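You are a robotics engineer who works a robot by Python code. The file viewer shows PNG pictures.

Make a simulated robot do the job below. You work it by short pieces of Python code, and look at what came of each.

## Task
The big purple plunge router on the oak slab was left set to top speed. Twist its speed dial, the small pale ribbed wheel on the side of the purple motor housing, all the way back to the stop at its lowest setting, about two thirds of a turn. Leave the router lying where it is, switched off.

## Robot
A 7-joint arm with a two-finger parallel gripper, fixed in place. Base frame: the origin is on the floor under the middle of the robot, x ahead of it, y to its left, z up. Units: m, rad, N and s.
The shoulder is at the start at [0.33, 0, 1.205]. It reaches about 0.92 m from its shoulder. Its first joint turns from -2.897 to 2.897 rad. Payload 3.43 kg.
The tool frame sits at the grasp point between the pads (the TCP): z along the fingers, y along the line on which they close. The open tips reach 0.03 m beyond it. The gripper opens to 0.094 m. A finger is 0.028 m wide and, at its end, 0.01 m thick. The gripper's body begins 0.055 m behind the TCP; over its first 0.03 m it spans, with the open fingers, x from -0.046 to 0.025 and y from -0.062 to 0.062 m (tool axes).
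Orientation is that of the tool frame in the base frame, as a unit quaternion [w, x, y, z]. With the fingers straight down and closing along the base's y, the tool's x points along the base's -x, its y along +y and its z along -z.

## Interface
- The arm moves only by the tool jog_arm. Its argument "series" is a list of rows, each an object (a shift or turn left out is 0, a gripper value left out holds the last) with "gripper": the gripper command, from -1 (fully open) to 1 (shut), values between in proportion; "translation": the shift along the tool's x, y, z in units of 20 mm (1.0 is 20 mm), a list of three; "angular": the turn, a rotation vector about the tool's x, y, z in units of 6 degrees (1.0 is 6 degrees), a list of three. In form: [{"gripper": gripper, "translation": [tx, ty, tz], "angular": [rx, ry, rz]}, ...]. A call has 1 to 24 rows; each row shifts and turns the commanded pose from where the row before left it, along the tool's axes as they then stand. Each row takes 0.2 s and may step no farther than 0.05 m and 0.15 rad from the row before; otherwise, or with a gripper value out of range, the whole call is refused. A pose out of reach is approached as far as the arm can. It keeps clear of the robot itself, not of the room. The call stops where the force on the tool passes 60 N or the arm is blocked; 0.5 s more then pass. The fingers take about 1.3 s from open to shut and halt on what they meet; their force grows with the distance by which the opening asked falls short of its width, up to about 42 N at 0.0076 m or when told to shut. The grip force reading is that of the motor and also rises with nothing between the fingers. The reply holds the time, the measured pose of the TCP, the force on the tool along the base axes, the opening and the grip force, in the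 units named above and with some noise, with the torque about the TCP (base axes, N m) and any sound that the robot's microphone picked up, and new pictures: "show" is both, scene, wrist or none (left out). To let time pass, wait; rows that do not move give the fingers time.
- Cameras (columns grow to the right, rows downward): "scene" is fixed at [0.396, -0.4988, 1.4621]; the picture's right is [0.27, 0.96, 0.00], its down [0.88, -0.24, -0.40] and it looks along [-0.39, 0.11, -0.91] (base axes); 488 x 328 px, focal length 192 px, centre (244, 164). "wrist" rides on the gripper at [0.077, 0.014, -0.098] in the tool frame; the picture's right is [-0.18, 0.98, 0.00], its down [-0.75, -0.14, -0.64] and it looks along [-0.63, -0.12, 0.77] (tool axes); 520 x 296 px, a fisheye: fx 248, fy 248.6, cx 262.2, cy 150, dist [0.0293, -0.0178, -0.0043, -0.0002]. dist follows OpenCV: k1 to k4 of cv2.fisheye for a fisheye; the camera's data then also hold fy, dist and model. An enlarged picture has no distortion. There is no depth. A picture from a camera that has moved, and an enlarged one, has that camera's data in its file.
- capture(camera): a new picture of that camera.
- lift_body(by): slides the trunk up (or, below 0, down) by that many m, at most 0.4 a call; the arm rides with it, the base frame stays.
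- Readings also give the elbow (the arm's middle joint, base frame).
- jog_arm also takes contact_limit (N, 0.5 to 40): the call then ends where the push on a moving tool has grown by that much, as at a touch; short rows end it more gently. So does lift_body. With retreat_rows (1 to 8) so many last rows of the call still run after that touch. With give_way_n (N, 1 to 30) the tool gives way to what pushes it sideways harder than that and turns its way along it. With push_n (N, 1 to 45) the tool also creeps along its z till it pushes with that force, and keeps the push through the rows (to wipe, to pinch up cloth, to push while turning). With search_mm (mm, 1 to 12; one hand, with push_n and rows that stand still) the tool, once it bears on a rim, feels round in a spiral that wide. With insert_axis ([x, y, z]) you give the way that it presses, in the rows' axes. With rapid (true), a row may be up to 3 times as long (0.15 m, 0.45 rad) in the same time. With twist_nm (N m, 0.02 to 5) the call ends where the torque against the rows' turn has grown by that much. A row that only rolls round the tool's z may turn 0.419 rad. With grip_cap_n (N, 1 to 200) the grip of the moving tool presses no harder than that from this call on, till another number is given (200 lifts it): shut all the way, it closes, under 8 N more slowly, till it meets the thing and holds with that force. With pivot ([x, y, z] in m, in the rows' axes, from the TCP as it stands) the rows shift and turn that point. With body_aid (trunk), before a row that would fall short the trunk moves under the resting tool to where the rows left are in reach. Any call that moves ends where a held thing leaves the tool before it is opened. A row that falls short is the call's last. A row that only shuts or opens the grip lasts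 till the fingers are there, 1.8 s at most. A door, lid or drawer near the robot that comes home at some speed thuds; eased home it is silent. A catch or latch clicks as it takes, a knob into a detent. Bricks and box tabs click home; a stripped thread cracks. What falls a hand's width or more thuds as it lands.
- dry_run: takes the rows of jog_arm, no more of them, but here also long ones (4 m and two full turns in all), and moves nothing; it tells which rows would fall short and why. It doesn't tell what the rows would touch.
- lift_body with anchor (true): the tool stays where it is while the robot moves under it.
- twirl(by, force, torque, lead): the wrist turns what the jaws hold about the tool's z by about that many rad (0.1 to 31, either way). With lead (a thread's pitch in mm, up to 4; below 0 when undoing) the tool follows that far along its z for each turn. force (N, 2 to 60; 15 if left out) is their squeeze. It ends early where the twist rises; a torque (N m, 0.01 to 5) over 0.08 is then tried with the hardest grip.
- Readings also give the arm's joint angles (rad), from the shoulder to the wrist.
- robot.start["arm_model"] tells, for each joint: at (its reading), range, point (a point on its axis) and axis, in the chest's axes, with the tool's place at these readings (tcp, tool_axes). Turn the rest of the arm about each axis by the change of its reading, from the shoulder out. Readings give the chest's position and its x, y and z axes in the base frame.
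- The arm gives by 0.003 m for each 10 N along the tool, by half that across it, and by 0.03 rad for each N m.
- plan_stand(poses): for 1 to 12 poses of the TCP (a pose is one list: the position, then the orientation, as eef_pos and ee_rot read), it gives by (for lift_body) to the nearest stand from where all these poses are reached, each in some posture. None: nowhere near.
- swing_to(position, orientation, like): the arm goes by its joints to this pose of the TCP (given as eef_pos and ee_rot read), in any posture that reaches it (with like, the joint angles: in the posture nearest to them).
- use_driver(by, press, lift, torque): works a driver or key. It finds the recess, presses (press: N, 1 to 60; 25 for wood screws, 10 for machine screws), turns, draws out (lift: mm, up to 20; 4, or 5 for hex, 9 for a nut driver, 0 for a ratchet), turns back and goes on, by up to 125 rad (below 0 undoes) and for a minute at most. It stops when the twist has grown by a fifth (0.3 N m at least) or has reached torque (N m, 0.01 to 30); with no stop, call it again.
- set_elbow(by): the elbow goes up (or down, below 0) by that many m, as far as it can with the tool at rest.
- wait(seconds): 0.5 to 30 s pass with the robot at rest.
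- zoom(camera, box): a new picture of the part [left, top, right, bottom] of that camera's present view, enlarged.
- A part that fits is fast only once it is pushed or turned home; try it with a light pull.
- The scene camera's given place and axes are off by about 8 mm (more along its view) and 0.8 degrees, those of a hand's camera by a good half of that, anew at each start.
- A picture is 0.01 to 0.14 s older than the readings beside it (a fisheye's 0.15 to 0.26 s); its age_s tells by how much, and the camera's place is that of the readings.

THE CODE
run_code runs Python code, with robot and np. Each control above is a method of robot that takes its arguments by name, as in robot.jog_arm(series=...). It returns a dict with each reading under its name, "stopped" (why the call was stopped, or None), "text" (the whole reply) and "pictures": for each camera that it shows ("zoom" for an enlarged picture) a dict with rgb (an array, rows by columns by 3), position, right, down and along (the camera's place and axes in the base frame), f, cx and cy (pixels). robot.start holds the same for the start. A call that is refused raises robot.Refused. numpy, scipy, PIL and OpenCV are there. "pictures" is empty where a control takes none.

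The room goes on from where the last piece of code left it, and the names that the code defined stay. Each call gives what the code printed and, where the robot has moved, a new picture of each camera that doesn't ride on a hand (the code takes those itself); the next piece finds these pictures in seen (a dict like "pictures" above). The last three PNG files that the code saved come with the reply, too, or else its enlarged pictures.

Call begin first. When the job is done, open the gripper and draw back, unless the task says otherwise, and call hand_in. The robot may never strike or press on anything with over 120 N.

Request:
begin()

```text
The code runs in /workdir/runs/start0.
time: 0.0
eef_pos: [0.0162, -0.4725, 1.1051]
ee_rot: [0.0, 0.001, 1.0, 0.0]
ft_force: [-0.2, 0.0, -0.5]
torque: [0.0, 0.03, 0.01]
finger_gap: 0.0941
gripper_force: 0.1
joint angles: [1.44, 1.894, 1.614, 1.663, 1.251, 1.501, 0.056]
elbow: [0.3376, -0.3542, 1.3216]
trunk travel left (down, up): [-0.4, 0.21]
chest position: [0.3293, 0.0005, 1.2048]
chest axes: [[1.0, 0.0004, 0.0], [-0.0004, 1.0, 0.0001], [0.0, -0.0001, 1.0]]
at 0 s; pictures: scene
```

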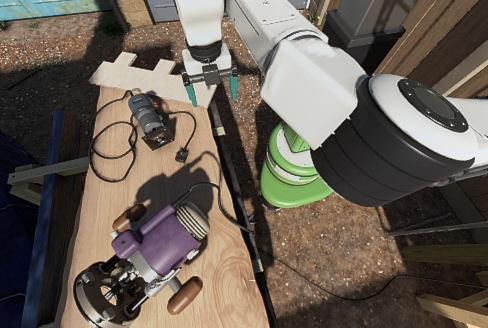

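```python
from PIL import Image
import json
print({k:v for k,v in robot.start.items() if k not in('pictures','text')})
for k,p in robot.start['pictures'].items():
    print(k,{a:b for a,b in p.items() if a!='rgb'})
r=robot.capture(camera='wrist')
p=r['pictures']['wrist']; print({a:b for a,b in p.items() if a!='rgb'})
Image.fromarray(p['rgb']).resize((1040,592),Image.LANCZOS).save('w.png')
z=robot.zoom(camera='scene',box=[60,180,240,328])
p=z['pictures']['zoom']; print(p['rgb'].shape,{a:b for a,b in p.items() if a!='rgb'})
Image.fromarray(p['rgb']).save('z.png')
```

```text
{'stopped': None, 'time': 0.0, 'eef_pos': [0.0162, -0.4725, 1.1051], 'ee_rot': [0.0, 0.001, 1.0, 0.0], 'ft_force': [-0.2, 0.0, -0.5], 'torque': [0.0, 0.03, 0.01], 'finger_gap': 0.0941, 'gripper_force': 0.1, 'joint angles': [1.44, 1.894, 1.614, 1.663, 1.251, 1.501, 0.056], 'elbow': [0.3376, -0.3542, 1.3216], 'trunk travel left (down, up)': [-0.4, 0.21], 'chest position': [0.3293, 0.0005, 1.2048], 'chest axes': [[1.0, 0.0004, 0.0], [-0.0004, 1.0, 0.0001], [0.0, -0.0001, 1.0]], 'arm_model': {'at': [1.44077, 1.89386, 1.61356, 1.66347, 1.2521, 1.50029, 0.0555], 'range': [[-2.86234, 2.86234], [-1.15192, 2.16421], [-2.56563, 2.56563], [0.03491, 2.56563], [-2.86234, 2.86234], [-2.00713, 2.00713], [-3.00197, 3.00197]], 'point': [[-0.0001, 0.0001, 0.1002], [0.0, 0.0001, 0.0002], [0.0136, -0.1045, 0.0356], [0.0085, -0.354, 0.1165], [-0.0952, -0.3955, 0.1209], [-0.3145, -0.4724, 0.1053], [-0.3145, -0.4724, 0.0353]], 'axis': [[0.0, -0.0001, -1.0], [-0.9916, -0.1297, 0.0], [0.123, -0.9402, 0.3176], [0.0836, -0.3091, -0.9473], [-0.996, -0.0554, -0.0699], [0.0555, -0.9985, -0.0001], [-0.0007, 0.0001, -1.0]], 'slides': [False, False, False, False, False, False, False], 'tcp': [-0.3146, -0.4724, -0.0997], 'tool_axes':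 [[-1.0, 0.0, 0.0007], [0.0, 1.0, 0.0001], [-0.0007, 0.0001, -1.0]]}}
scene {'position': array([ 0.396 , -0.4988,  1.4621]), 'right': array([0.2677, 0.9635, 0.    ]), 'down': array([ 0.8812, -0.2448, -0.4044]), 'along': array([-0.3897,  0.1083, -0.9146]), 'f': 192.1, 'cx': 244.0, 'cy': 164.0, 'age_s': 0.11}
wrist {'position': array([-0.0606, -0.4581,  1.2026]), 'right': array([ 0.1828,  0.9832, -0.    ]), 'down': array([ 0.7544, -0.1402,  0.6412]), 'along': array([ 0.6303, -0.1173, -0.7674]), 'f': 248.0, 'cx': 262.2, 'cy': 150.0, 'fy': 248.6, 'dist': array([ 0.0293, -0.0178, -0.0043, -0.0002]), 'model': 'fisheye', 'age_s': 0.224}
{'position': array([-0.0606, -0.4581,  1.2026]), 'right': array([ 0.1828,  0.9832, -0.    ]), 'down': array([ 0.7544, -0.1402,  0.6412]), 'along': array([ 0.6303, -0.1173, -0.7674]), 'f': 248.0, 'cx': 262.2, 'cy': 150.0, 'fy': 248.6, 'dist': array([ 0.0293, -0.0178, -0.0043, -0.0002]), 'model': 'fisheye', 'age_s': 0.224}
(328, 488, 3) {'position': array([ 0.396 , -0.4988,  1.4621]), 'right': array([0.2677, 0.9635, 0.    ]), 'down': array([ 0.8812, -0.2448, -0.4044]), 'along': array([-0.3897,  0.1083, -0.9146]), 'f': 425.8, 'cx': 452.3, 'cy': -35.5, 'age_s': 0.11}
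at 0 s; pictures: w.png, z.png
```

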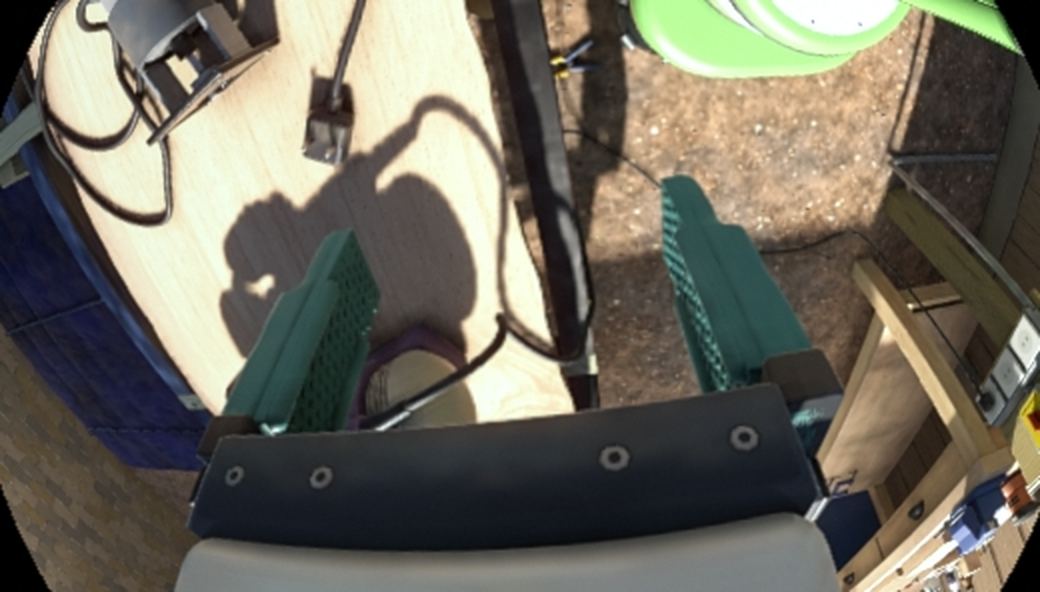

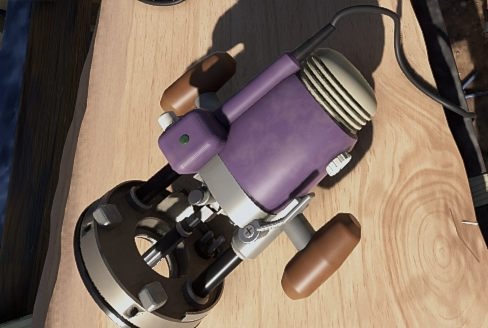

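```python
z=robot.zoom(camera='scene',box=[160,225,220,280])
p=z['pictures']['zoom']; print(p['rgb'].shape,{a:b for a,b in p.items() if a!='rgb'})
Image.fromarray(p['rgb']).resize((976,656),Image.LANCZOS).save('z.png')
z=robot.zoom(camera='scene',box=[100,180,240,320])
p=z['pictures']['zoom']; print(p['rgb'].shape,{a:b for a,b in p.items() if a!='rgb'})
Image.fromarray(p['rgb']).resize((976,656),Image.LANCZOS).save('z2.png')
```

```text
(328, 488, 3) {'position': array([ 0.396 , -0.4988,  1.4621]), 'right': array([0.2677, 0.9635, 0.    ]), 'down': array([ 0.8812, -0.2448, -0.4044]), 'along': array([-0.3897,  0.1083, -0.9146]), 'f': 1145.7, 'cx': 566.0, 'cy': -363.8, 'age_s': 0.11}
(328, 488, 3) {'position': array([ 0.396 , -0.4988,  1.4621]), 'right': array([0.2677, 0.9635, 0.    ]), 'down': array([ 0.8812, -0.2448, -0.4044]), 'along': array([-0.3897,  0.1083, -0.9146]), 'f': 450.1, 'cx': 417.4, 'cy': -37.5, 'age_s': 0.11}
at 0 s; pictures: z.png, z2.png
```

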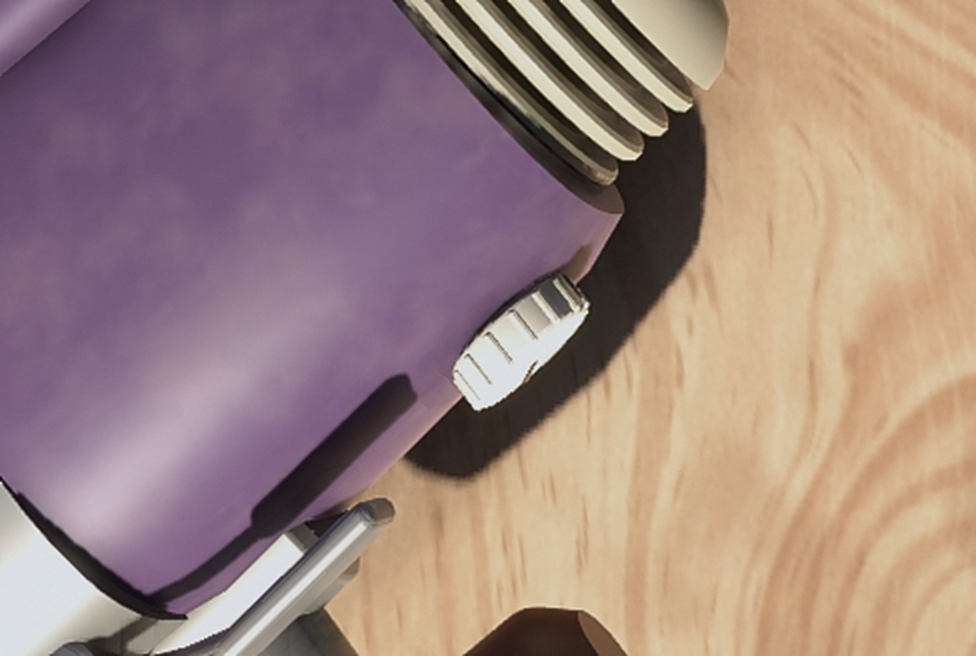

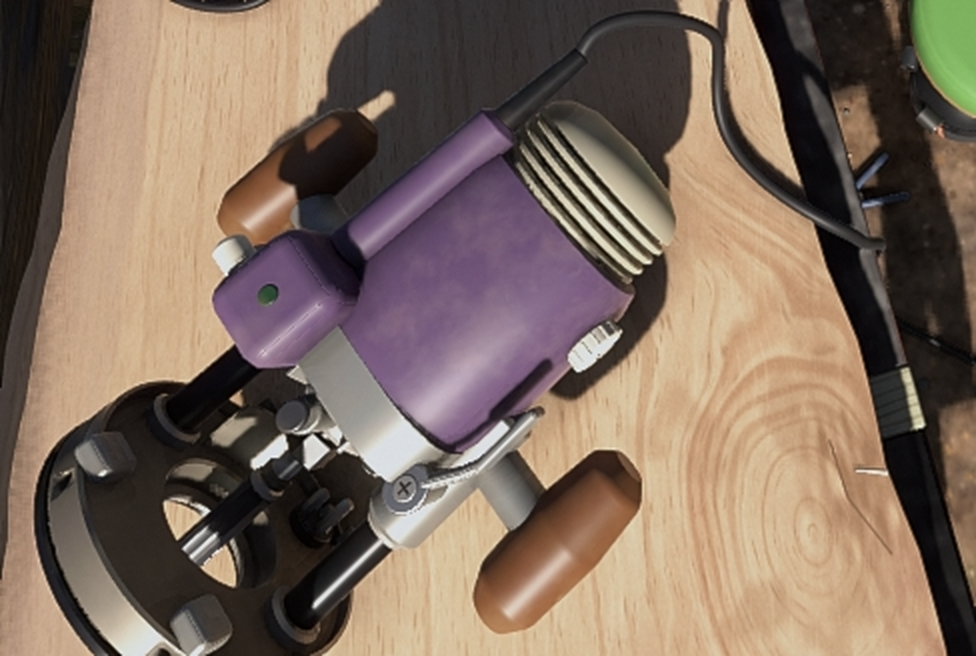

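```python
import cv2
from scipy.spatial.transform import Rotation as Rot
def ray(p,u,v):
    if p.get('model')=='fisheye':
        K=np.array([[p['f'],0,p['cx']],[0,p['fy'],p['cy']],[0,0,1.]])
        x,y=cv2.fisheye.undistortPoints(np.array([[[u,v]]],float),K,np.array(p['dist']))[0,0]
    else:
        x,y=(u-p['cx'])/p['f'],(v-p['cy'])/p.get('fy',p['f'])
    d=np.array(p['along'])+x*np.array(p['right'])+y*np.array(p['down'])
    return np.array(p['position']),d/np.linalg.norm(d)
def proj(p,X):
    X=np.atleast_2d(X)-np.array(p['position'])
    c=np.stack([X@np.array(p['right']),X@np.array(p['down']),X@np.array(p['along'])],1)
    if p.get('model')=='fisheye':
        r=np.hypot(c[:,0],c[:,1]); th=np.arctan2(r,c[:,2]); k=p['dist']
        td=th*(1+k[0]*th**2+k[1]*th**4+k[2]*th**6+k[3]*th**8)
        return np.stack([p['cx']+p['f']*td*c[:,0]/r,p['cy']+p['fy']*td*c[:,1]/r],1)
    return np.stack([p['cx']+p['f']*c[:,0]/c[:,2],p['cy']+p.get('fy',p['f'])*c[:,1]/c[:,2]],1)
def tri(rays):
    A=np.zeros((3,3));b=np.zeros(3)
    for o,d in rays:
        M=np.eye(3)-np.outer(d,d);A+=M;b+=M@o
    X=np.linalg.solve(A,b)
    return X,[float(np.linalg.norm(np.cross(X-o,d))) for o,d in rays]
def q2R(q): return Rot.from_quat([q[1],q[2],q[3],q[0]]).as_matrix()
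def R2q(R):
    q=Rot.from_matrix(R).as_quat(); return [float(q[3]),float(q[0]),float(q[1]),float(q[2])]
S0=robot.start['pictures']['scene'];W0=robot.start['pictures']['wrist']
print(tri([ray(S0,181,160),ray(W0,163,77)]))
print(tri([ray(S0,193,186),ray(W0,251,160)]))
print(tri([ray(S0,258,265),ray(W0,290,183)]))
for zz in (0.8,0.85,0.9,0.95):
    o,d=ray(S0,193,253.6);print(o+d*(zz-o[2])/d[2])
```

```text
(array([ 0.05536184, -0.64014693,  0.84212346]), [0.0028426724567134024, 0.0028426724567134566])
(array([ 0.19575361, -0.56064246,  0.9169152 ]), [0.03715694685033106, 0.03715694685033113])
(array([ 0.45568983, -0.47091865,  0.73526693]), [0.004245735048852121, 0.00424573504885197])
[ 0.36613755 -0.65584579  0.8       ]
[ 0.36839268 -0.64398612  0.85      ]
[ 0.37064781 -0.63212645  0.9       ]
[ 0.37290295 -0.62026677  0.95      ]
at 0 s; pictures: none, as the robot has not moved
```

```python
state={'r':robot.start}
def cur():
    r=state['r']; return np.array(r['eef_pos']),q2R(r['ee_rot'])
def rows_to(P,R,P0=None,R0=None,step=0.03,ang=0.1,grip=None,nmin=1):
    if P0 is None: P0,R0=cur()
    P=np.array(P,float)
    rv=Rot.from_matrix(R0.T@R).as_rotvec()
    n=int(max(nmin,np.ceil(np.linalg.norm(P-P0)/step),np.ceil(np.linalg.norm(rv)/ang)))
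    rows=[];Rc=R0.copy()
    for i in range(n):
        t=Rc.T@(P-P0)/n
        row={'translation':[float(x) for x in t/0.02],'angular':[float(x) for x in rv/n/np.radians(6)]}
        if grip is not None: row['gripper']=grip
        rows.append(row); Rc=Rc@Rot.from_rotvec(rv/n).as_matrix()
    return rows
def brief(r):
    print({k:r.get(k) for k in('stopped','time','eef_pos','ee_rot','ft_force','torque','finger_gap','gripper_force','joint angles','elbow')})
def jog(rows,**kw):
    r=robot.jog_arm(series=rows,**kw); state['r']=r; return r
def move(P,R,step=0.03,ang=0.1,grip=None,**kw):
    rows=rows_to(P,R,step=step,ang=ang,grip=grip)
    for i in range(0,len(rows),24):
        r=jog(rows[i:i+24],**kw)
        if r['stopped']: break
    brief(r); return r
def frame(z,xh):
    z=np.array(z,float);z/=np.linalg.norm(z);x=np.array(xh,float);x-=z*(x@z);x/=np.linalg.norm(x)
    return np.stack([x,np.cross(z,x),z],1)
def dry(P,R):
    rows=rows_to(P,R,step=0.1,ang=0.2)
    print(robot.dry_run(series=rows)['text'])
a=np.array([0.8,0.58,0]);a/=np.linalg.norm(a)
D=np.array([0.37,-0.63,0.9])
for name,P,R in [('down',[0.45,-0.57,1.10],frame([0,0,-1],a)),
                 ('tilt',[0.45,-0.57,1.05],frame(-a*0.7+np.array([0,0,-0.7]),[0,0,1])),
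                 ('horiz',D+a*0.1+[0,0,0.1],frame(-a,[0,0,1])),
                 ('same',[0.30,-0.55,1.10],cur()[1])]:
    print(name);dry(P,R)
    print(robot.plan_stand(poses=[[float(x) for x in P]+R2q(R)])['text'])
```

```text
down
would fall short: row 12, 13 (row 12: joint 7 at its end (1 is at the shoulder); short by 0.005 m and 0.035 rad; another posture of the arm reaches the last pose; with body_aid the robot looks for a place from which the rows are in reach)
by: 0.1
tilt
every row is in reach
by: 0.0
horiz
every row is in reach
by: 0.0
same
every row is in reach
by: 0.0
at 0 s; pictures: scene
```

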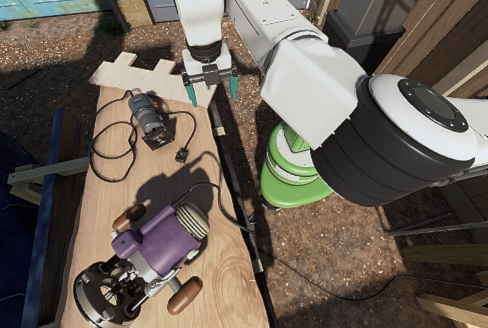

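```python
views={}
def snap(name,cam='wrist',sc=2):
    r=robot.capture(camera=cam);p=r['pictures'][cam];views[name]=p
    im=Image.fromarray(p['rgb']);im.resize((im.width*sc,im.height*sc),Image.LANCZOS).save(name+'.png');return p
def zm(name,cam,box,sc=2):
    r=robot.zoom(camera=cam,box=[int(b) for b in box]);p=r['pictures']['zoom'];views[name]=p
    im=Image.fromarray(p['rgb']);im.resize((im.width*sc,im.height*sc),Image.LANCZOS).save(name+'.png');return p
move([0.22,-0.58,1.13],cur()[1])
robot.wait(seconds=0.5)
snap('v1')
```

```text
{'stopped': None, 'time': 2.6, 'eef_pos': [0.2155, -0.5783, 1.1315], 'ee_rot': [0.0, 0.001, 1.0, 0.0], 'ft_force': [0.5, -0.1, 0.3], 'torque': [-0.02, -0.01, -0.02], 'finger_gap': 0.0941, 'gripper_force': 0.1, 'joint angles': [1.105, 1.885, 1.567, 1.529, 1.255, 1.587, 0.504], 'elbow': [0.4533, -0.3317, 1.3216]}
at 3 s; pictures: scene, v1.png
```

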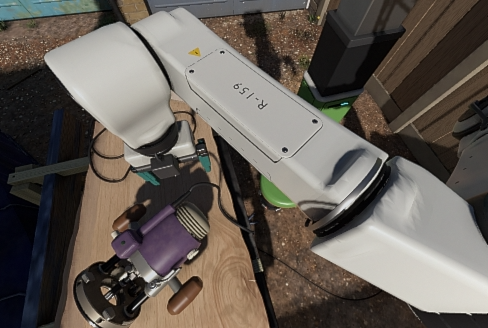

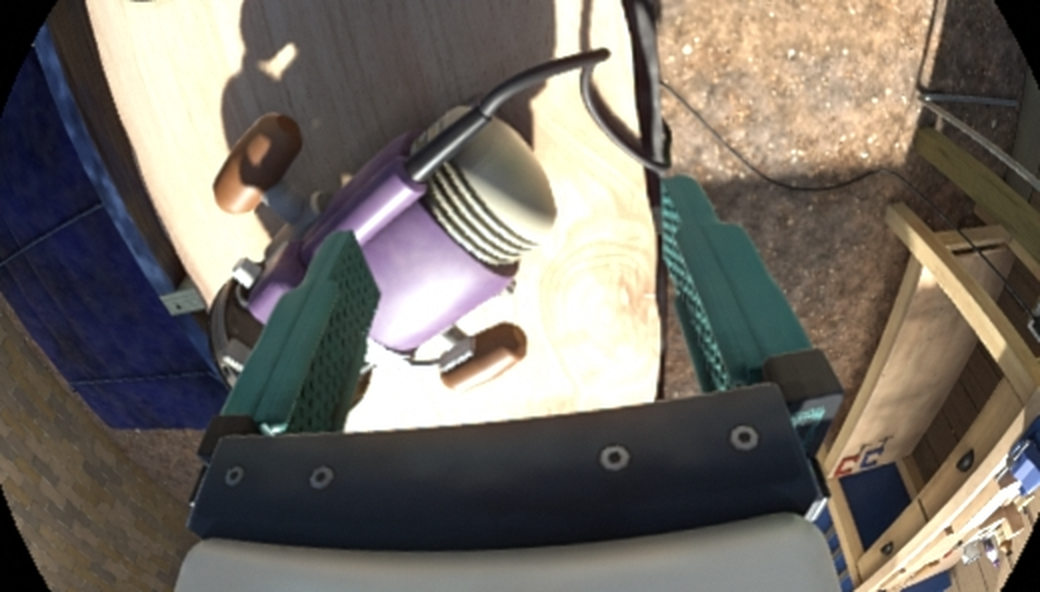

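```python
def wait(s=0.5):
    r=robot.wait(seconds=s);state['r']=r;return r
brief(wait())
Z2=dict(S0);Z2.update(f=450.1*2,cx=417.4*2,cy=-37.5*2)
V1=views['v1']
def w(p,u,v,sc=2): return ray(p,(u+0.5)/sc-0.5,(v+0.5)/sc-0.5)
print('relief end',tri([ray(Z2,581,55),w(V1,485,108)]))
print('relief start',tri([ray(Z2,503,120),w(V1,416,172)]))
print('handle L',tri([ray(Z2,297,178),w(V1,258,163)]))
print('handle R',tri([ray(Z2,560,540),w(V1,485,357)]))
print('knob',tri([ray(Z2,232,254),w(V1,246,271)]))
print('dial',tri([ray(Z2,615,328),w(V1,512,287)]))
```

```text
{'stopped': None, 'time': 3.6, 'eef_pos': [0.2154, -0.5783, 1.1315], 'ee_rot': [0.0, 0.001, 1.0, 0.0], 'ft_force': [-1.3, 0.4, -0.1], 'torque': [0.01, 0.03, 0.02], 'finger_gap': 0.0941, 'gripper_force': 0.1, 'joint angles': [1.105, 1.885, 1.567, 1.529, 1.255, 1.587, 0.504], 'elbow': [0.4533, -0.3317, 1.3216]}
relief end (array([ 0.220219  , -0.60251393,  0.95591586]), [0.0003397544923309678, 0.00033975449233091264])
relief start (array([ 0.24774047, -0.64940578,  0.96313166]), [0.0012593613345980629, 0.0012593613345979458])
handle L (array([ 0.23264278, -0.78884473,  0.90591059]), [5.108151690221139e-05, 5.1081516902240684e-05])
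handle R (array([ 0.45605342, -0.66125435,  0.91452168]), [0.00010631444736016829, 0.00010631444736012654])
knob (array([ 0.28268793, -0.78633234,  0.97800748]), [0.0019218505003117067, 0.0019218505003116993])
dial (array([ 0.3667771 , -0.61535984,  0.93216126]), [0.0021006872799478435, 0.0021006872799478136])
at 4 s; pictures: scene
```

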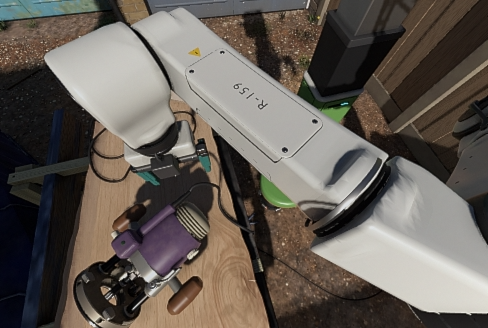

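```python
a=np.array([0.868,0.496,0]);a/=np.linalg.norm(a);up=np.array([0,0,1.])
D=np.array([0.372,-0.624,0.93])
R1=frame(-a*np.cos(np.radians(25))-up*np.sin(np.radians(25)),up)
P1=D+a*0.10+up*0.19
print(P1);dry(P1,R1)
Rh=frame(-a,up)
P0,R0=cur()
rows=rows_to(P1,R1,step=0.1,ang=0.2)+rows_to(D+a*0.1+up*0.06,Rh,P1,R1,step=0.1,ang=0.2)+rows_to(D+a*0.025,Rh,D+a*0.1+up*0.06,Rh,step=0.1,ang=0.2)
print(len(rows),robot.dry_run(series=rows)['text'])
print(Rot.from_matrix(R0.T@R1).as_rotvec())
```

```text
[ 0.45882431 -0.57438611  1.12      ]
every row is in reach
11 every row is in reach
[ 0.29530735  1.10753306 -0.46353969]
at 4 s; pictures: scene
```

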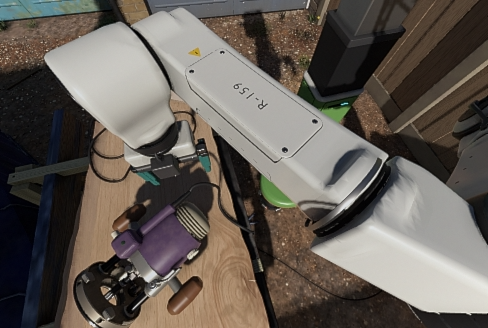

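```python
move(P1,R1,step=0.02,ang=0.08)
brief(wait())
snap('v2')
```

```text
{'stopped': None, 'time': 7.8, 'eef_pos': [0.4632, -0.5764, 1.1194], 'ee_rot': [-0.52, -0.216, 0.814, -0.14], 'ft_force': [-0.3, -0.3, 0.4], 'torque': [0.0, 0.0, 0.03], 'finger_gap': 0.0941, 'gripper_force': 0.1, 'joint angles': [0.328, 1.326, 1.204, 1.7, 1.068, 1.051, 0.737], 'elbow': [0.663, -0.1482, 1.1268]}
{'stopped': None, 'time': 8.3, 'eef_pos': [0.4633, -0.5764, 1.1194], 'ee_rot': [-0.521, -0.217, 0.814, -0.14], 'ft_force': [-0.1, -0.1, 0.3], 'torque': [-0.02, -0.03, -0.04], 'finger_gap': 0.0941, 'gripper_force': 0.1, 'joint angles': [0.328, 1.326, 1.204, 1.702, 1.068, 1.051, 0.737], 'elbow': [0.663, -0.1482, 1.1268]}
at 8 s; pictures: scene, v2.png
```

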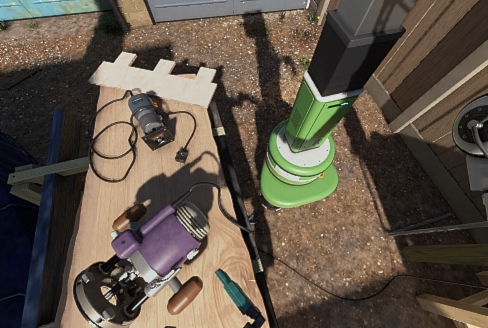

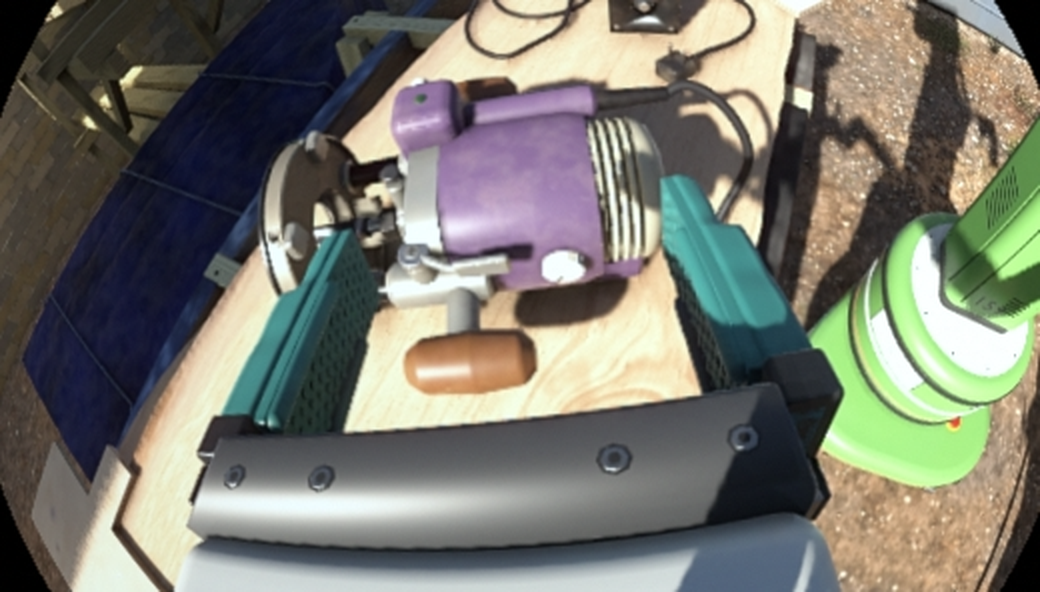

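```python
zm('v2z','wrist',[242,108,322,158])
V2=views['v2']
print('dial',tri([ray(Z2,603,353),w(V2,565,267)]))
print('handle',tri([ray(Z2,560,540),w(V2,470,361),w(V1,485,357)]))
print('green',tri([ray(Z2,267,293),w(V2,420,98)]))
Rh=frame(-a,up)
move(D+a*0.13+up*0.07,Rh,step=0.02,ang=0.08)
brief(wait())
snap('v3')
```

```text
dial (array([ 0.37821714, -0.61694638,  0.95871483]), [0.0016163799747202282, 0.001616379974720574])
handle (array([ 0.45193934, -0.66033661,  0.92073662]), [0.0035826476323211906, 0.0031087074365555413, 0.0015885147994184677])
green (array([ 0.31371635, -0.74837283,  1.01318471]), [0.0003669426581894812, 0.00036694265818984793])
{'stopped': None, 'time': 10.1, 'eef_pos': [0.487, -0.5601, 0.9981], 'ee_rot': [-0.682, -0.185, 0.684, -0.182], 'ft_force': [0.0, 0.3, -0.5], 'torque': [-0.01, 0.02, -0.02], 'finger_gap': 0.0941, 'gripper_force': 0.0, 'joint angles': [0.295, 0.892, 1.112, 1.503, 0.902, 1.131, 1.227], 'elbow': [0.6049, -0.1191, 0.9849]}
{'stopped': None, 'time': 10.6, 'eef_pos': [0.4868, -0.5601, 0.9983], 'ee_rot': [-0.681, -0.185, 0.685, -0.181], 'ft_force': [0.2, 1.0, -0.3], 'torque': [-0.02, 0.0, 0.02], 'finger_gap': 0.0941, 'gripper_force': 0.0, 'joint angles': [0.295, 0.894, 1.114, 1.504, 0.904, 1.129, 1.223], 'elbow': [0.606, -0.1207, 0.9861]}
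at 11 s; pictures: scene, v2z.png, v3.png
```

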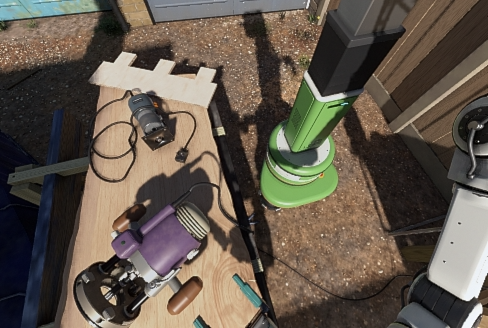

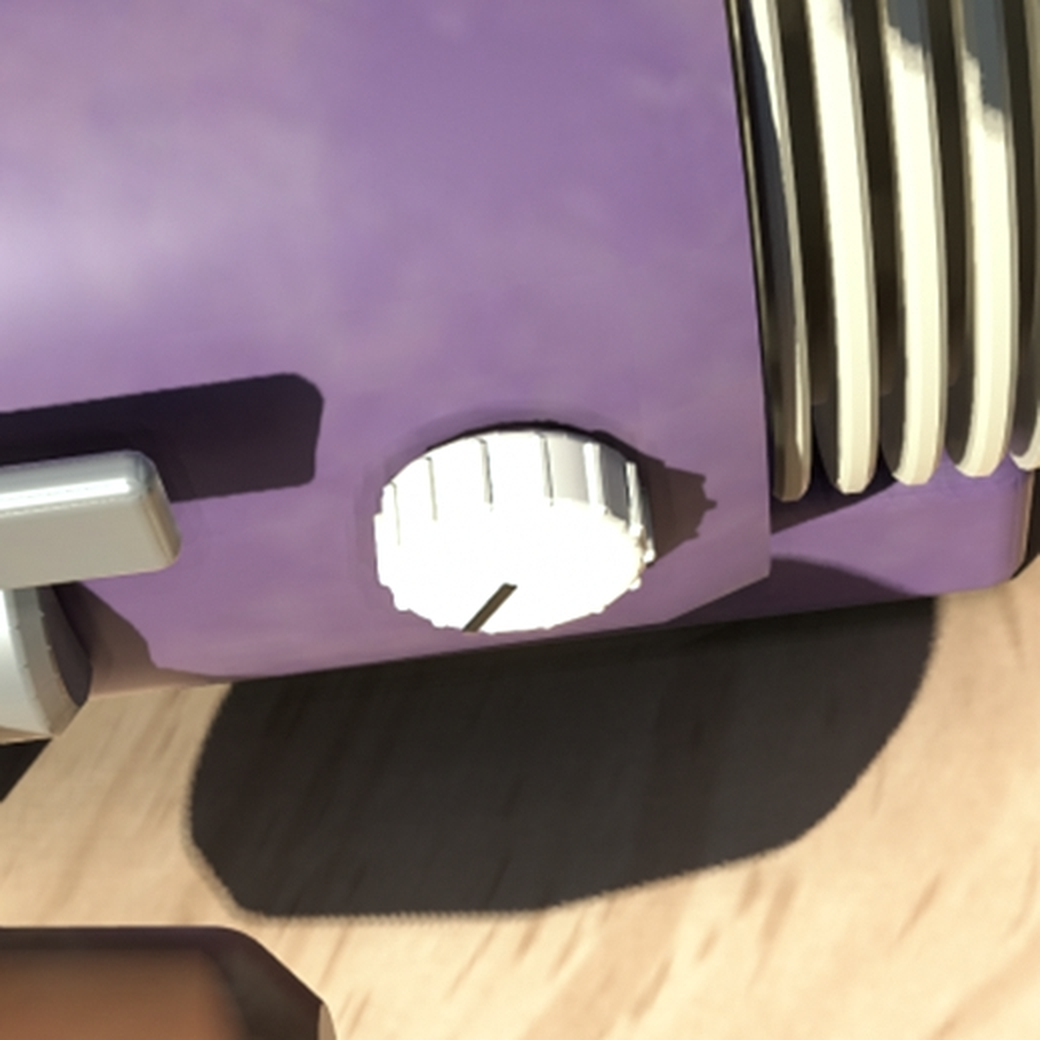

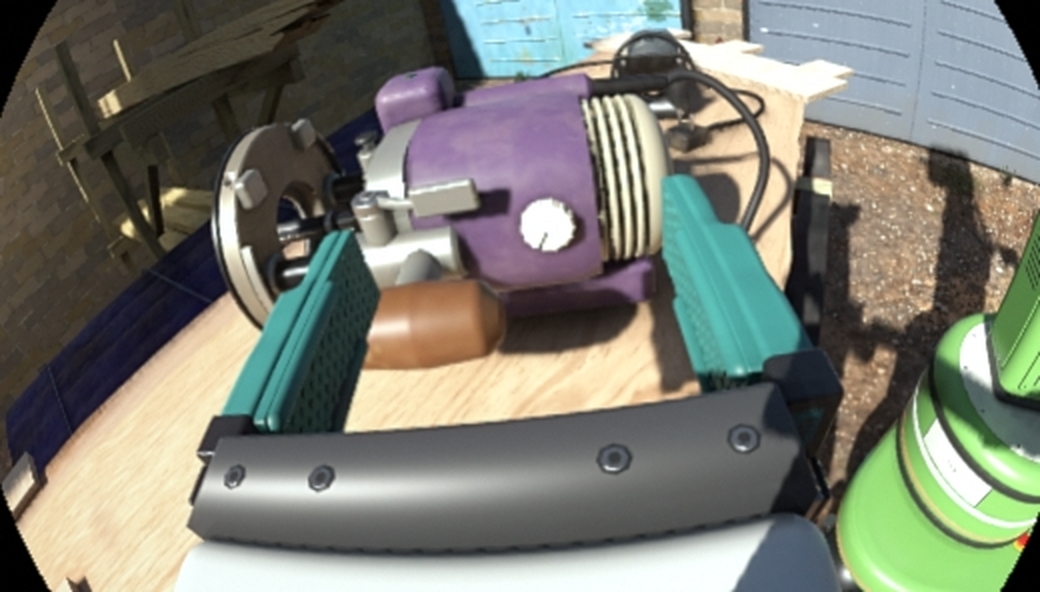

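```python
zm('v3z','wrist',[243,83,303,143])
zm('v3y','wrist',[190,60,330,190])
zm('s3z','scene',[173,238,213,268])
for k in('v2z','v3z','s3z'):print(k,views[k]['rgb'].shape,{a_:b for a_,b in views[k].items() if a_!='rgb'})
```

```text
v2z (520, 520, 3) {'position': array([ 0.504 , -0.5356,  1.2307]), 'right': array([-0.4213,  0.891 , -0.1694]), 'down': array([ 0.8506,  0.3233, -0.4148]), 'along': array([-0.3148, -0.3189, -0.894 ]), 'f': 1575.7, 'cx': 129.4, 'cy': 370.6, 'age_s': 0.225}
v3z (520, 520, 3) {'position': array([ 0.5638, -0.499 ,  1.0747]), 'right': array([-0.4898,  0.853 , -0.1799]), 'down': array([ 0.6297,  0.2035, -0.7498]), 'along': array([-0.603 , -0.4805, -0.6368]), 'f': 1939.8, 'cx': 172.0, 'cy': 556.7, 'age_s': 0.253}
s3z (328, 488, 3) {'position': array([ 0.396 , -0.4988,  1.4621]), 'right': array([0.2677, 0.9635, 0.    ]), 'down': array([ 0.8812, -0.2448, -0.4044]), 'along': array([-0.3897,  0.1083, -0.9146]), 'f': 2100.5, 'cx': 801.6, 'cy': -809.1, 'age_s': 0.106}
at 11 s; pictures: v3z.png, v3y.png, s3z.png
```

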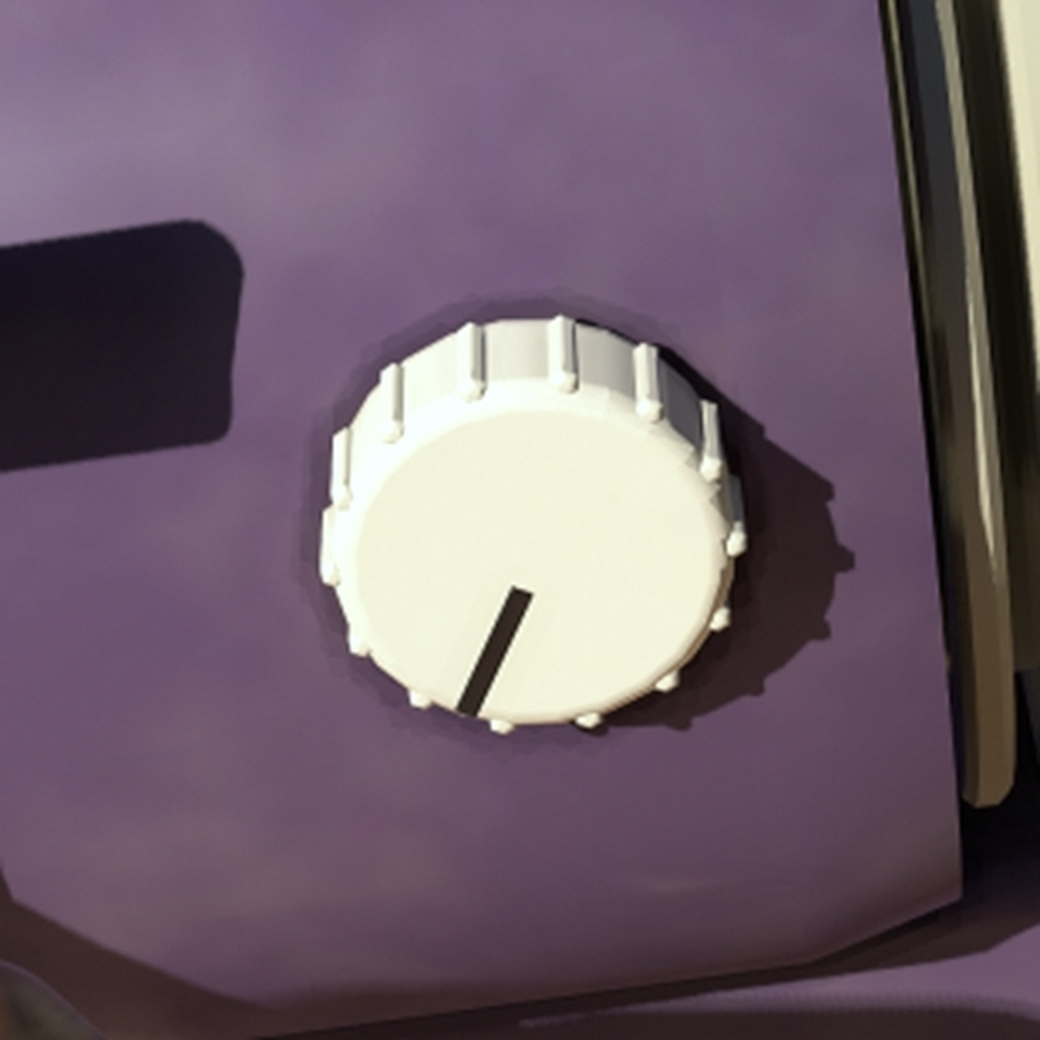

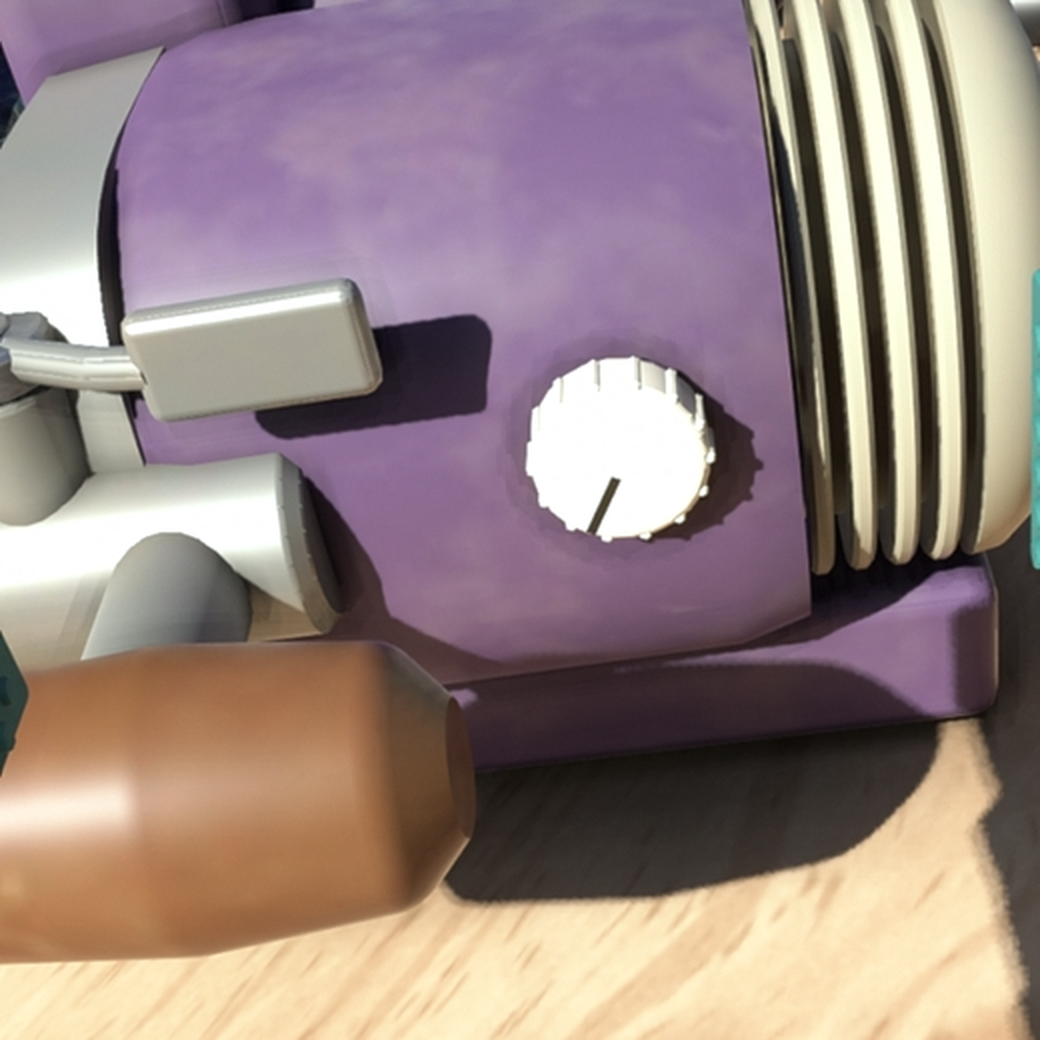

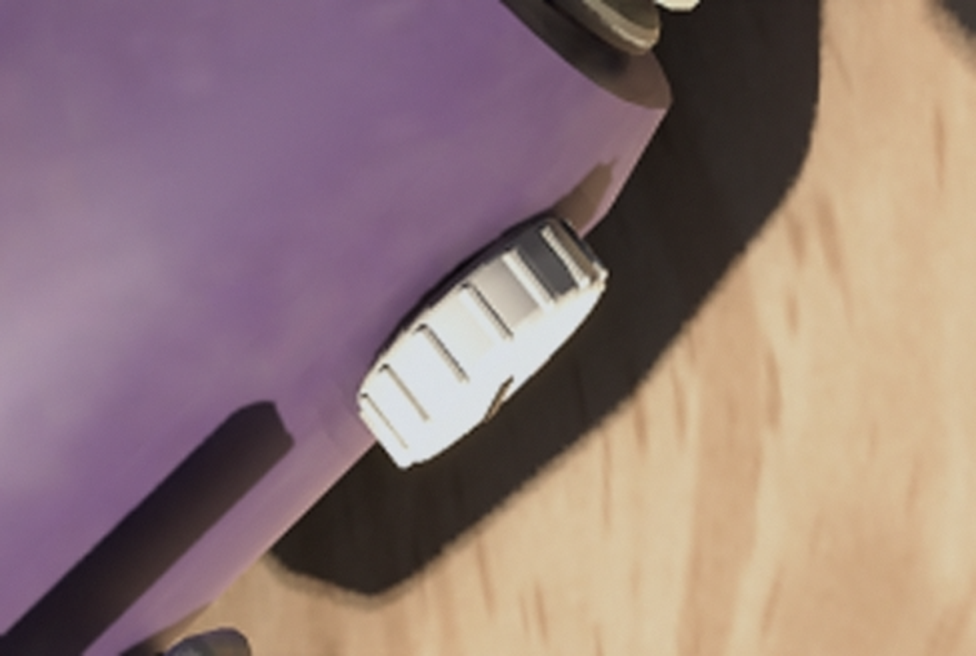

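```python
from scipy.optimize import least_squares
def px(u,v,sc=2): return np.array([(u+0.5)/sc-0.5,(v+0.5)/sc-0.5])
front=np.array([px(*p) for p in [(566,381),(650,409),(711,466),(737,542),(720,618),(667,682),(589,719),(502,724),(421,698),(360,644),(331,574),(342,496),(393,430),(474,388)]])
back={0:px(562,320),1:px(646,347),2:px(709,404),13:px(471,327),12:px(391,367),11:px(341,433),10:px(329,510)}
print('ptr in',tri([w(views['v2z'],510,586),w(views['v3z'],522,590)]),tri([w(views['v2z'],510,586),w(views['v3z'],522,590),w(views['s3z'],510,381)]))
print('ptr out',tri([w(views['v2z'],470,630),w(views['v3z'],467,712)]))
def dframe(az,el):
    n=np.array([np.cos(el)*np.cos(az),np.cos(el)*np.sin(az),np.sin(el)]);e2=np.cross(up,n);e2/=np.linalg.norm(e2);e1=np.cross(n,e2)
    return n,e1,e2   # e1 up, e2 right as seen from outside
def res(x):
    C=x[:3];n,e1,e2=dframe(x[3],x[4]);r,ph,h,pa,r1,r2,hf=x[5:12]
    ang=ph+np.arange(14)*2*np.pi/14
    X=C+r*(np.cos(ang)[:,None]*e1+np.sin(ang)[:,None]*e2)
    o=[(proj(views['v3z'],X)-front).ravel()]
    for k,v in back.items():o.append(proj(views['v3z'],X[k]-h*n)[0]-v)
    d=np.cos(pa)*e1+np.sin(pa)*e2
    for vw,pi,po in(('v2z',px(510,586),px(470,630)),('v3z',px(522,590),px(467,712))):
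        o.append(proj(views[vw],C+hf*n+r1*d)[0]-pi);o.append(proj(views[vw],C+hf*n+r2*d)[0]-po)
    return np.concatenate(o)
s=least_squares(res,[0.378,-0.617,0.95,0.52,0.1,0.013,0.15,0.008,3.5,0.002,0.012,0.001],x_scale=[.01]*3+[1,1,.01,1,.01,1,.01,.01,.01])
print(s.x.round(4),np.degrees(s.x[[3,4,6,8]]),np.abs(s.fun).max())
C=s.x[:3];n,e1,e2=dframe(*s.x[3:5])
def loc(X): return np.round([(X-C)@e2,(X-C)@e1,(X-C)@n],4)
V3=views['v3'];Y=views['v3y']
for nm,rs in {'lever top corner':[w(Y,352,283),w(views['v2z'],142,455)],'lever low corner':[w(Y,381,388),w(views['v2z'],178,562)],
              'handle end':[w(Y,461,765),w(V2,533,355)],'handle mid':[w(V2,470,361),w(V3,412,324)]}.items():
    X,e=tri(rs);print(nm,X.round(4),loc(X),np.round(e,4))
```

```text
ptr in (array([ 0.37042323, -0.62629379,  0.92680822]), [0.0002933572676988762, 0.00029335726769884796]) (array([ 0.37516703, -0.62341722,  0.93179181]), [0.002612028766978062, 0.0012150255479642272, 0.0016793471320531354])
ptr out (array([ 0.37276724, -0.63123439,  0.91702907]), [0.0003181841387433645, 0.000318184138743294])
[ 3.6860e-01 -6.2650e-01  9.2820e-01  5.0920e-01 -5.8000e-03  1.4300e-02
  3.0730e-01  8.4000e-03  3.6603e+00  1.7000e-03  1.2700e-02  1.6000e-03] [ 29.17406983  -0.33127391  17.60754714 209.72219676] 2.0314018743682425
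lever top corner [ 0.3875 -0.6541  0.9673] [-0.0333  0.0391  0.0029] [0.0003 0.0003]
lever low corner [ 0.3905 -0.6516  0.9519] [-0.0326  0.0237  0.0068] [0. 0.]
handle end [ 0.4271 -0.6248  0.9153] [-0.0271 -0.0126  0.052 ] [0.0009 0.0009]
handle mid [ 0.4495 -0.6639  0.9183] [-0.0721 -0.0095  0.0525] [0.0008 0.0008]
at 11 s; pictures: none, as the robot has not moved
```

```python
def G(gap): return float(np.clip(1-gap/0.047,-1,1))
def goto(P,R,tol=0.0006,it=3,**kw):
    r=move(P,R,**kw)
    for i in range(it):
        if r['stopped']:break
        wait();p,Rc=cur()
        ea=np.linalg.norm(Rot.from_matrix(Rc.T@R).as_rotvec())
        if np.linalg.norm(p-P)<tol and ea<0.006:break
        r=move(P,R,**kw)
    return r
Rh=frame(-n,up)
move(C+n*0.06+up*0.10,Rh,step=0.015,grip=G(0.040))
brief(wait(1))
snap('v4');zm('v4z','wrist',[230,150,310,230]);zm('s4','scene',[160,225,310,328])
```

```text
{'stopped': None, 'time': 12.2, 'eef_pos': [0.4188, -0.5952, 1.0313], 'ee_rot': [0.688, 0.174, -0.682, 0.176], 'ft_force': [1.1, -0.2, 0.1], 'torque': [0.04, -0.02, 0.01], 'finger_gap': 0.0403, 'gripper_force': 0.1, 'joint angles': [0.417, 0.93, 1.115, 1.562, 0.932, 0.984, 1.148], 'elbow': [0.5997, -0.1556, 0.9947]}
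{'stopped': None, 'time': 13.2, 'eef_pos': [0.4186, -0.5951, 1.0308], 'ee_rot': [0.688, 0.174, -0.682, 0.176], 'ft_force': [-0.9, 0.3, 0.2], 'torque': [0.01, -0.03, -0.01], 'finger_gap': 0.0403, 'gripper_force': 0.0, 'joint angles': [0.417, 0.929, 1.117, 1.564, 0.932, 0.984, 1.148], 'elbow': [0.5997, -0.1556, 0.9947]}
at 13 s; pictures: scene, v4.png, v4z.png, s4.png
```

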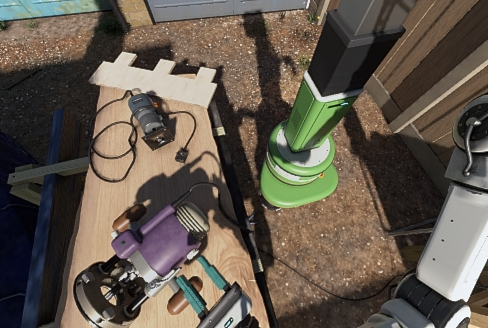

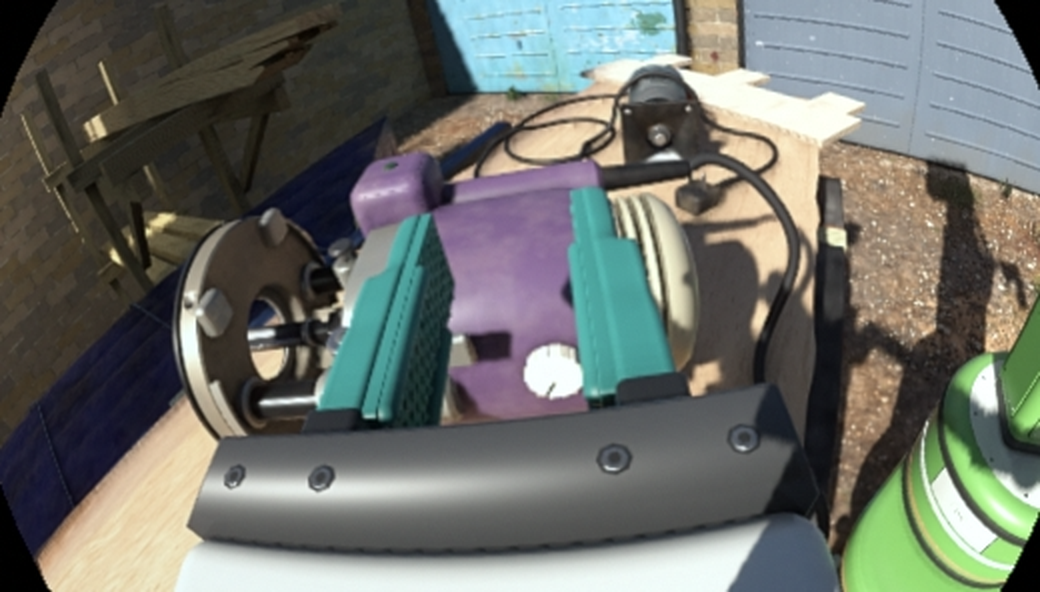

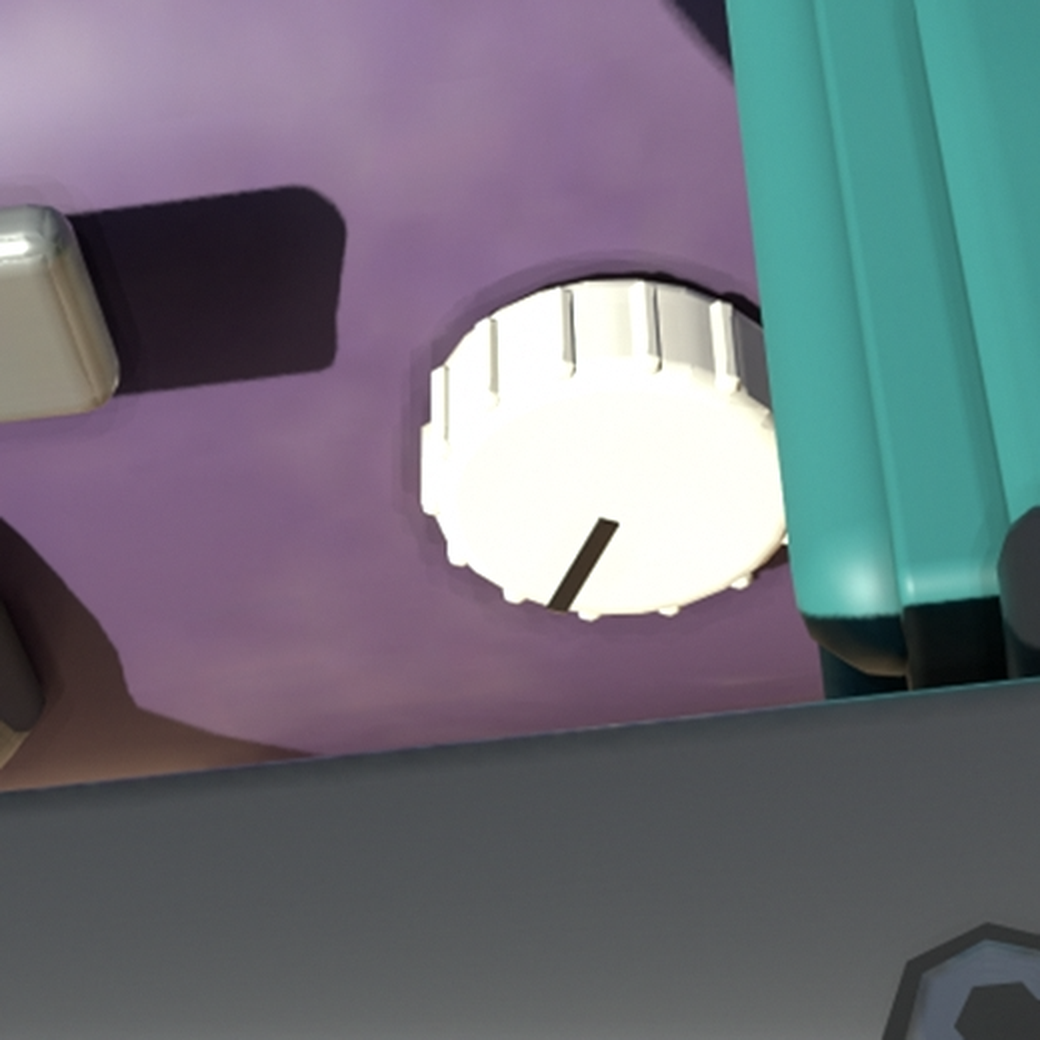

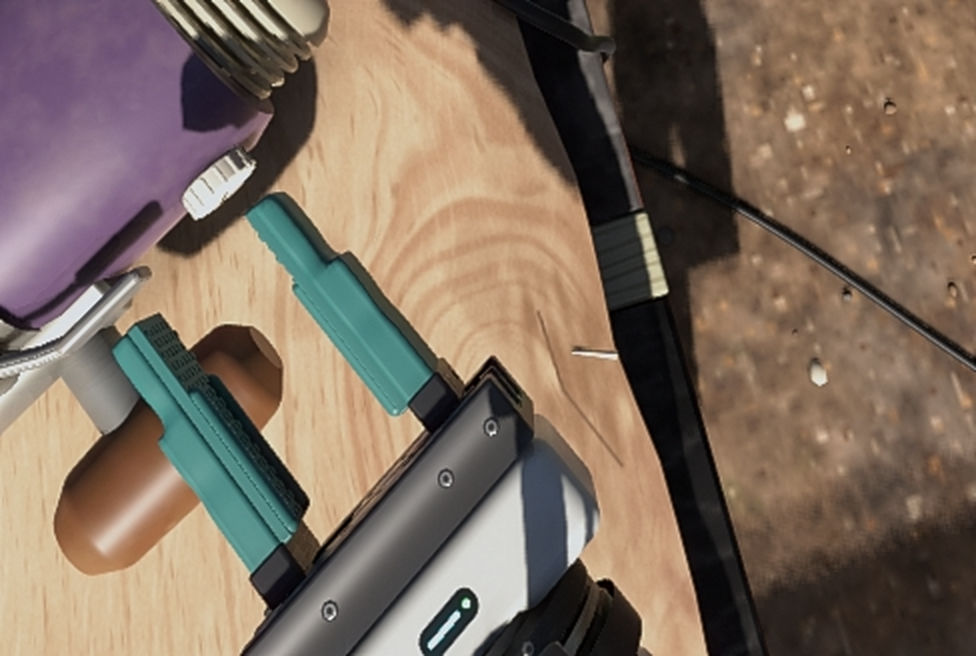

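```python
V4=views['v4'];S4=views['s4']
print('pred',proj(views['v4z'],C+0.0016*n+0.0017*(np.cos(s.x[8])*e1+np.sin(s.x[8])*e2))*2,'obs 608,523')
# slab points
print('bench corner',tri([w(W0,865,262),w(V1,896,208)]))
print('bench corner2',tri([w(W0,1012,463),w(V1,1030,345)]))
print('tape',tri([w(S4,632,260),w(V2,800,97)]))
print('plug',tri([ray(S0,181.5,156),w(V2,677,66),w(V4,697,197)]))
print('plywood corner',tri([ray(S0,207,108),w(V3,808,102),w(V4,819,147)]))
# handle width from scene
H=np.array([0.4495,-0.6639,0.9183])
for u,v in [(517,505),(597,575),(630,462),(490,625)]:
    o,d=ray(Z2,u,v);X=o+d*(H[2]-o[2])/d[2];print(loc(X))
for u,v in [(465,331),(467,393)]:
    o,d=w(V2,u,v);print('r',np.linalg.norm(np.cross(H-o,d)))
for u,v in [(412,283),(412,368)]:
    o,d=w(V3,u,v);print('r',np.linalg.norm(np.cross(H-o,d)))
snap('s5','scene',2)
```

```text
pred [[621.61097199 523.9836243 ]] obs 608,523
bench corner (array([ 1.00432363,  0.58021904, -0.03707704]), [0.00044525961624800205, 0.0004452596162479988])
bench corner2 (array([0.60636548, 0.1650871 , 0.94893942]), [0.06445633736412854, 0.06445633736412858])
tape (array([ 0.41993006, -0.50645146,  1.16297691]), [0.019988912307958157, 0.019988912307958143])
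plug (array([ 0.04691756, -0.63104561,  0.854209  ]), [0.001205463165358405, 0.004241938122468781, 0.003246643971901882])
plywood corner (array([-0.14823198, -0.50256866,  0.84143893]), [0.0008825950215128965, 0.0036530943813568276, 0.0028299080370403624])
[-0.0781 -0.0097  0.0321]
[-0.0676 -0.0094  0.0845]
[-0.0246 -0.0095  0.0582]
[-0.1177 -0.0095  0.0635]
r 0.021078463701633576
r 0.021592755181787607
r 0.0206029069656473
r 0.0224219078416561
at 13 s; pictures: s5.png
```

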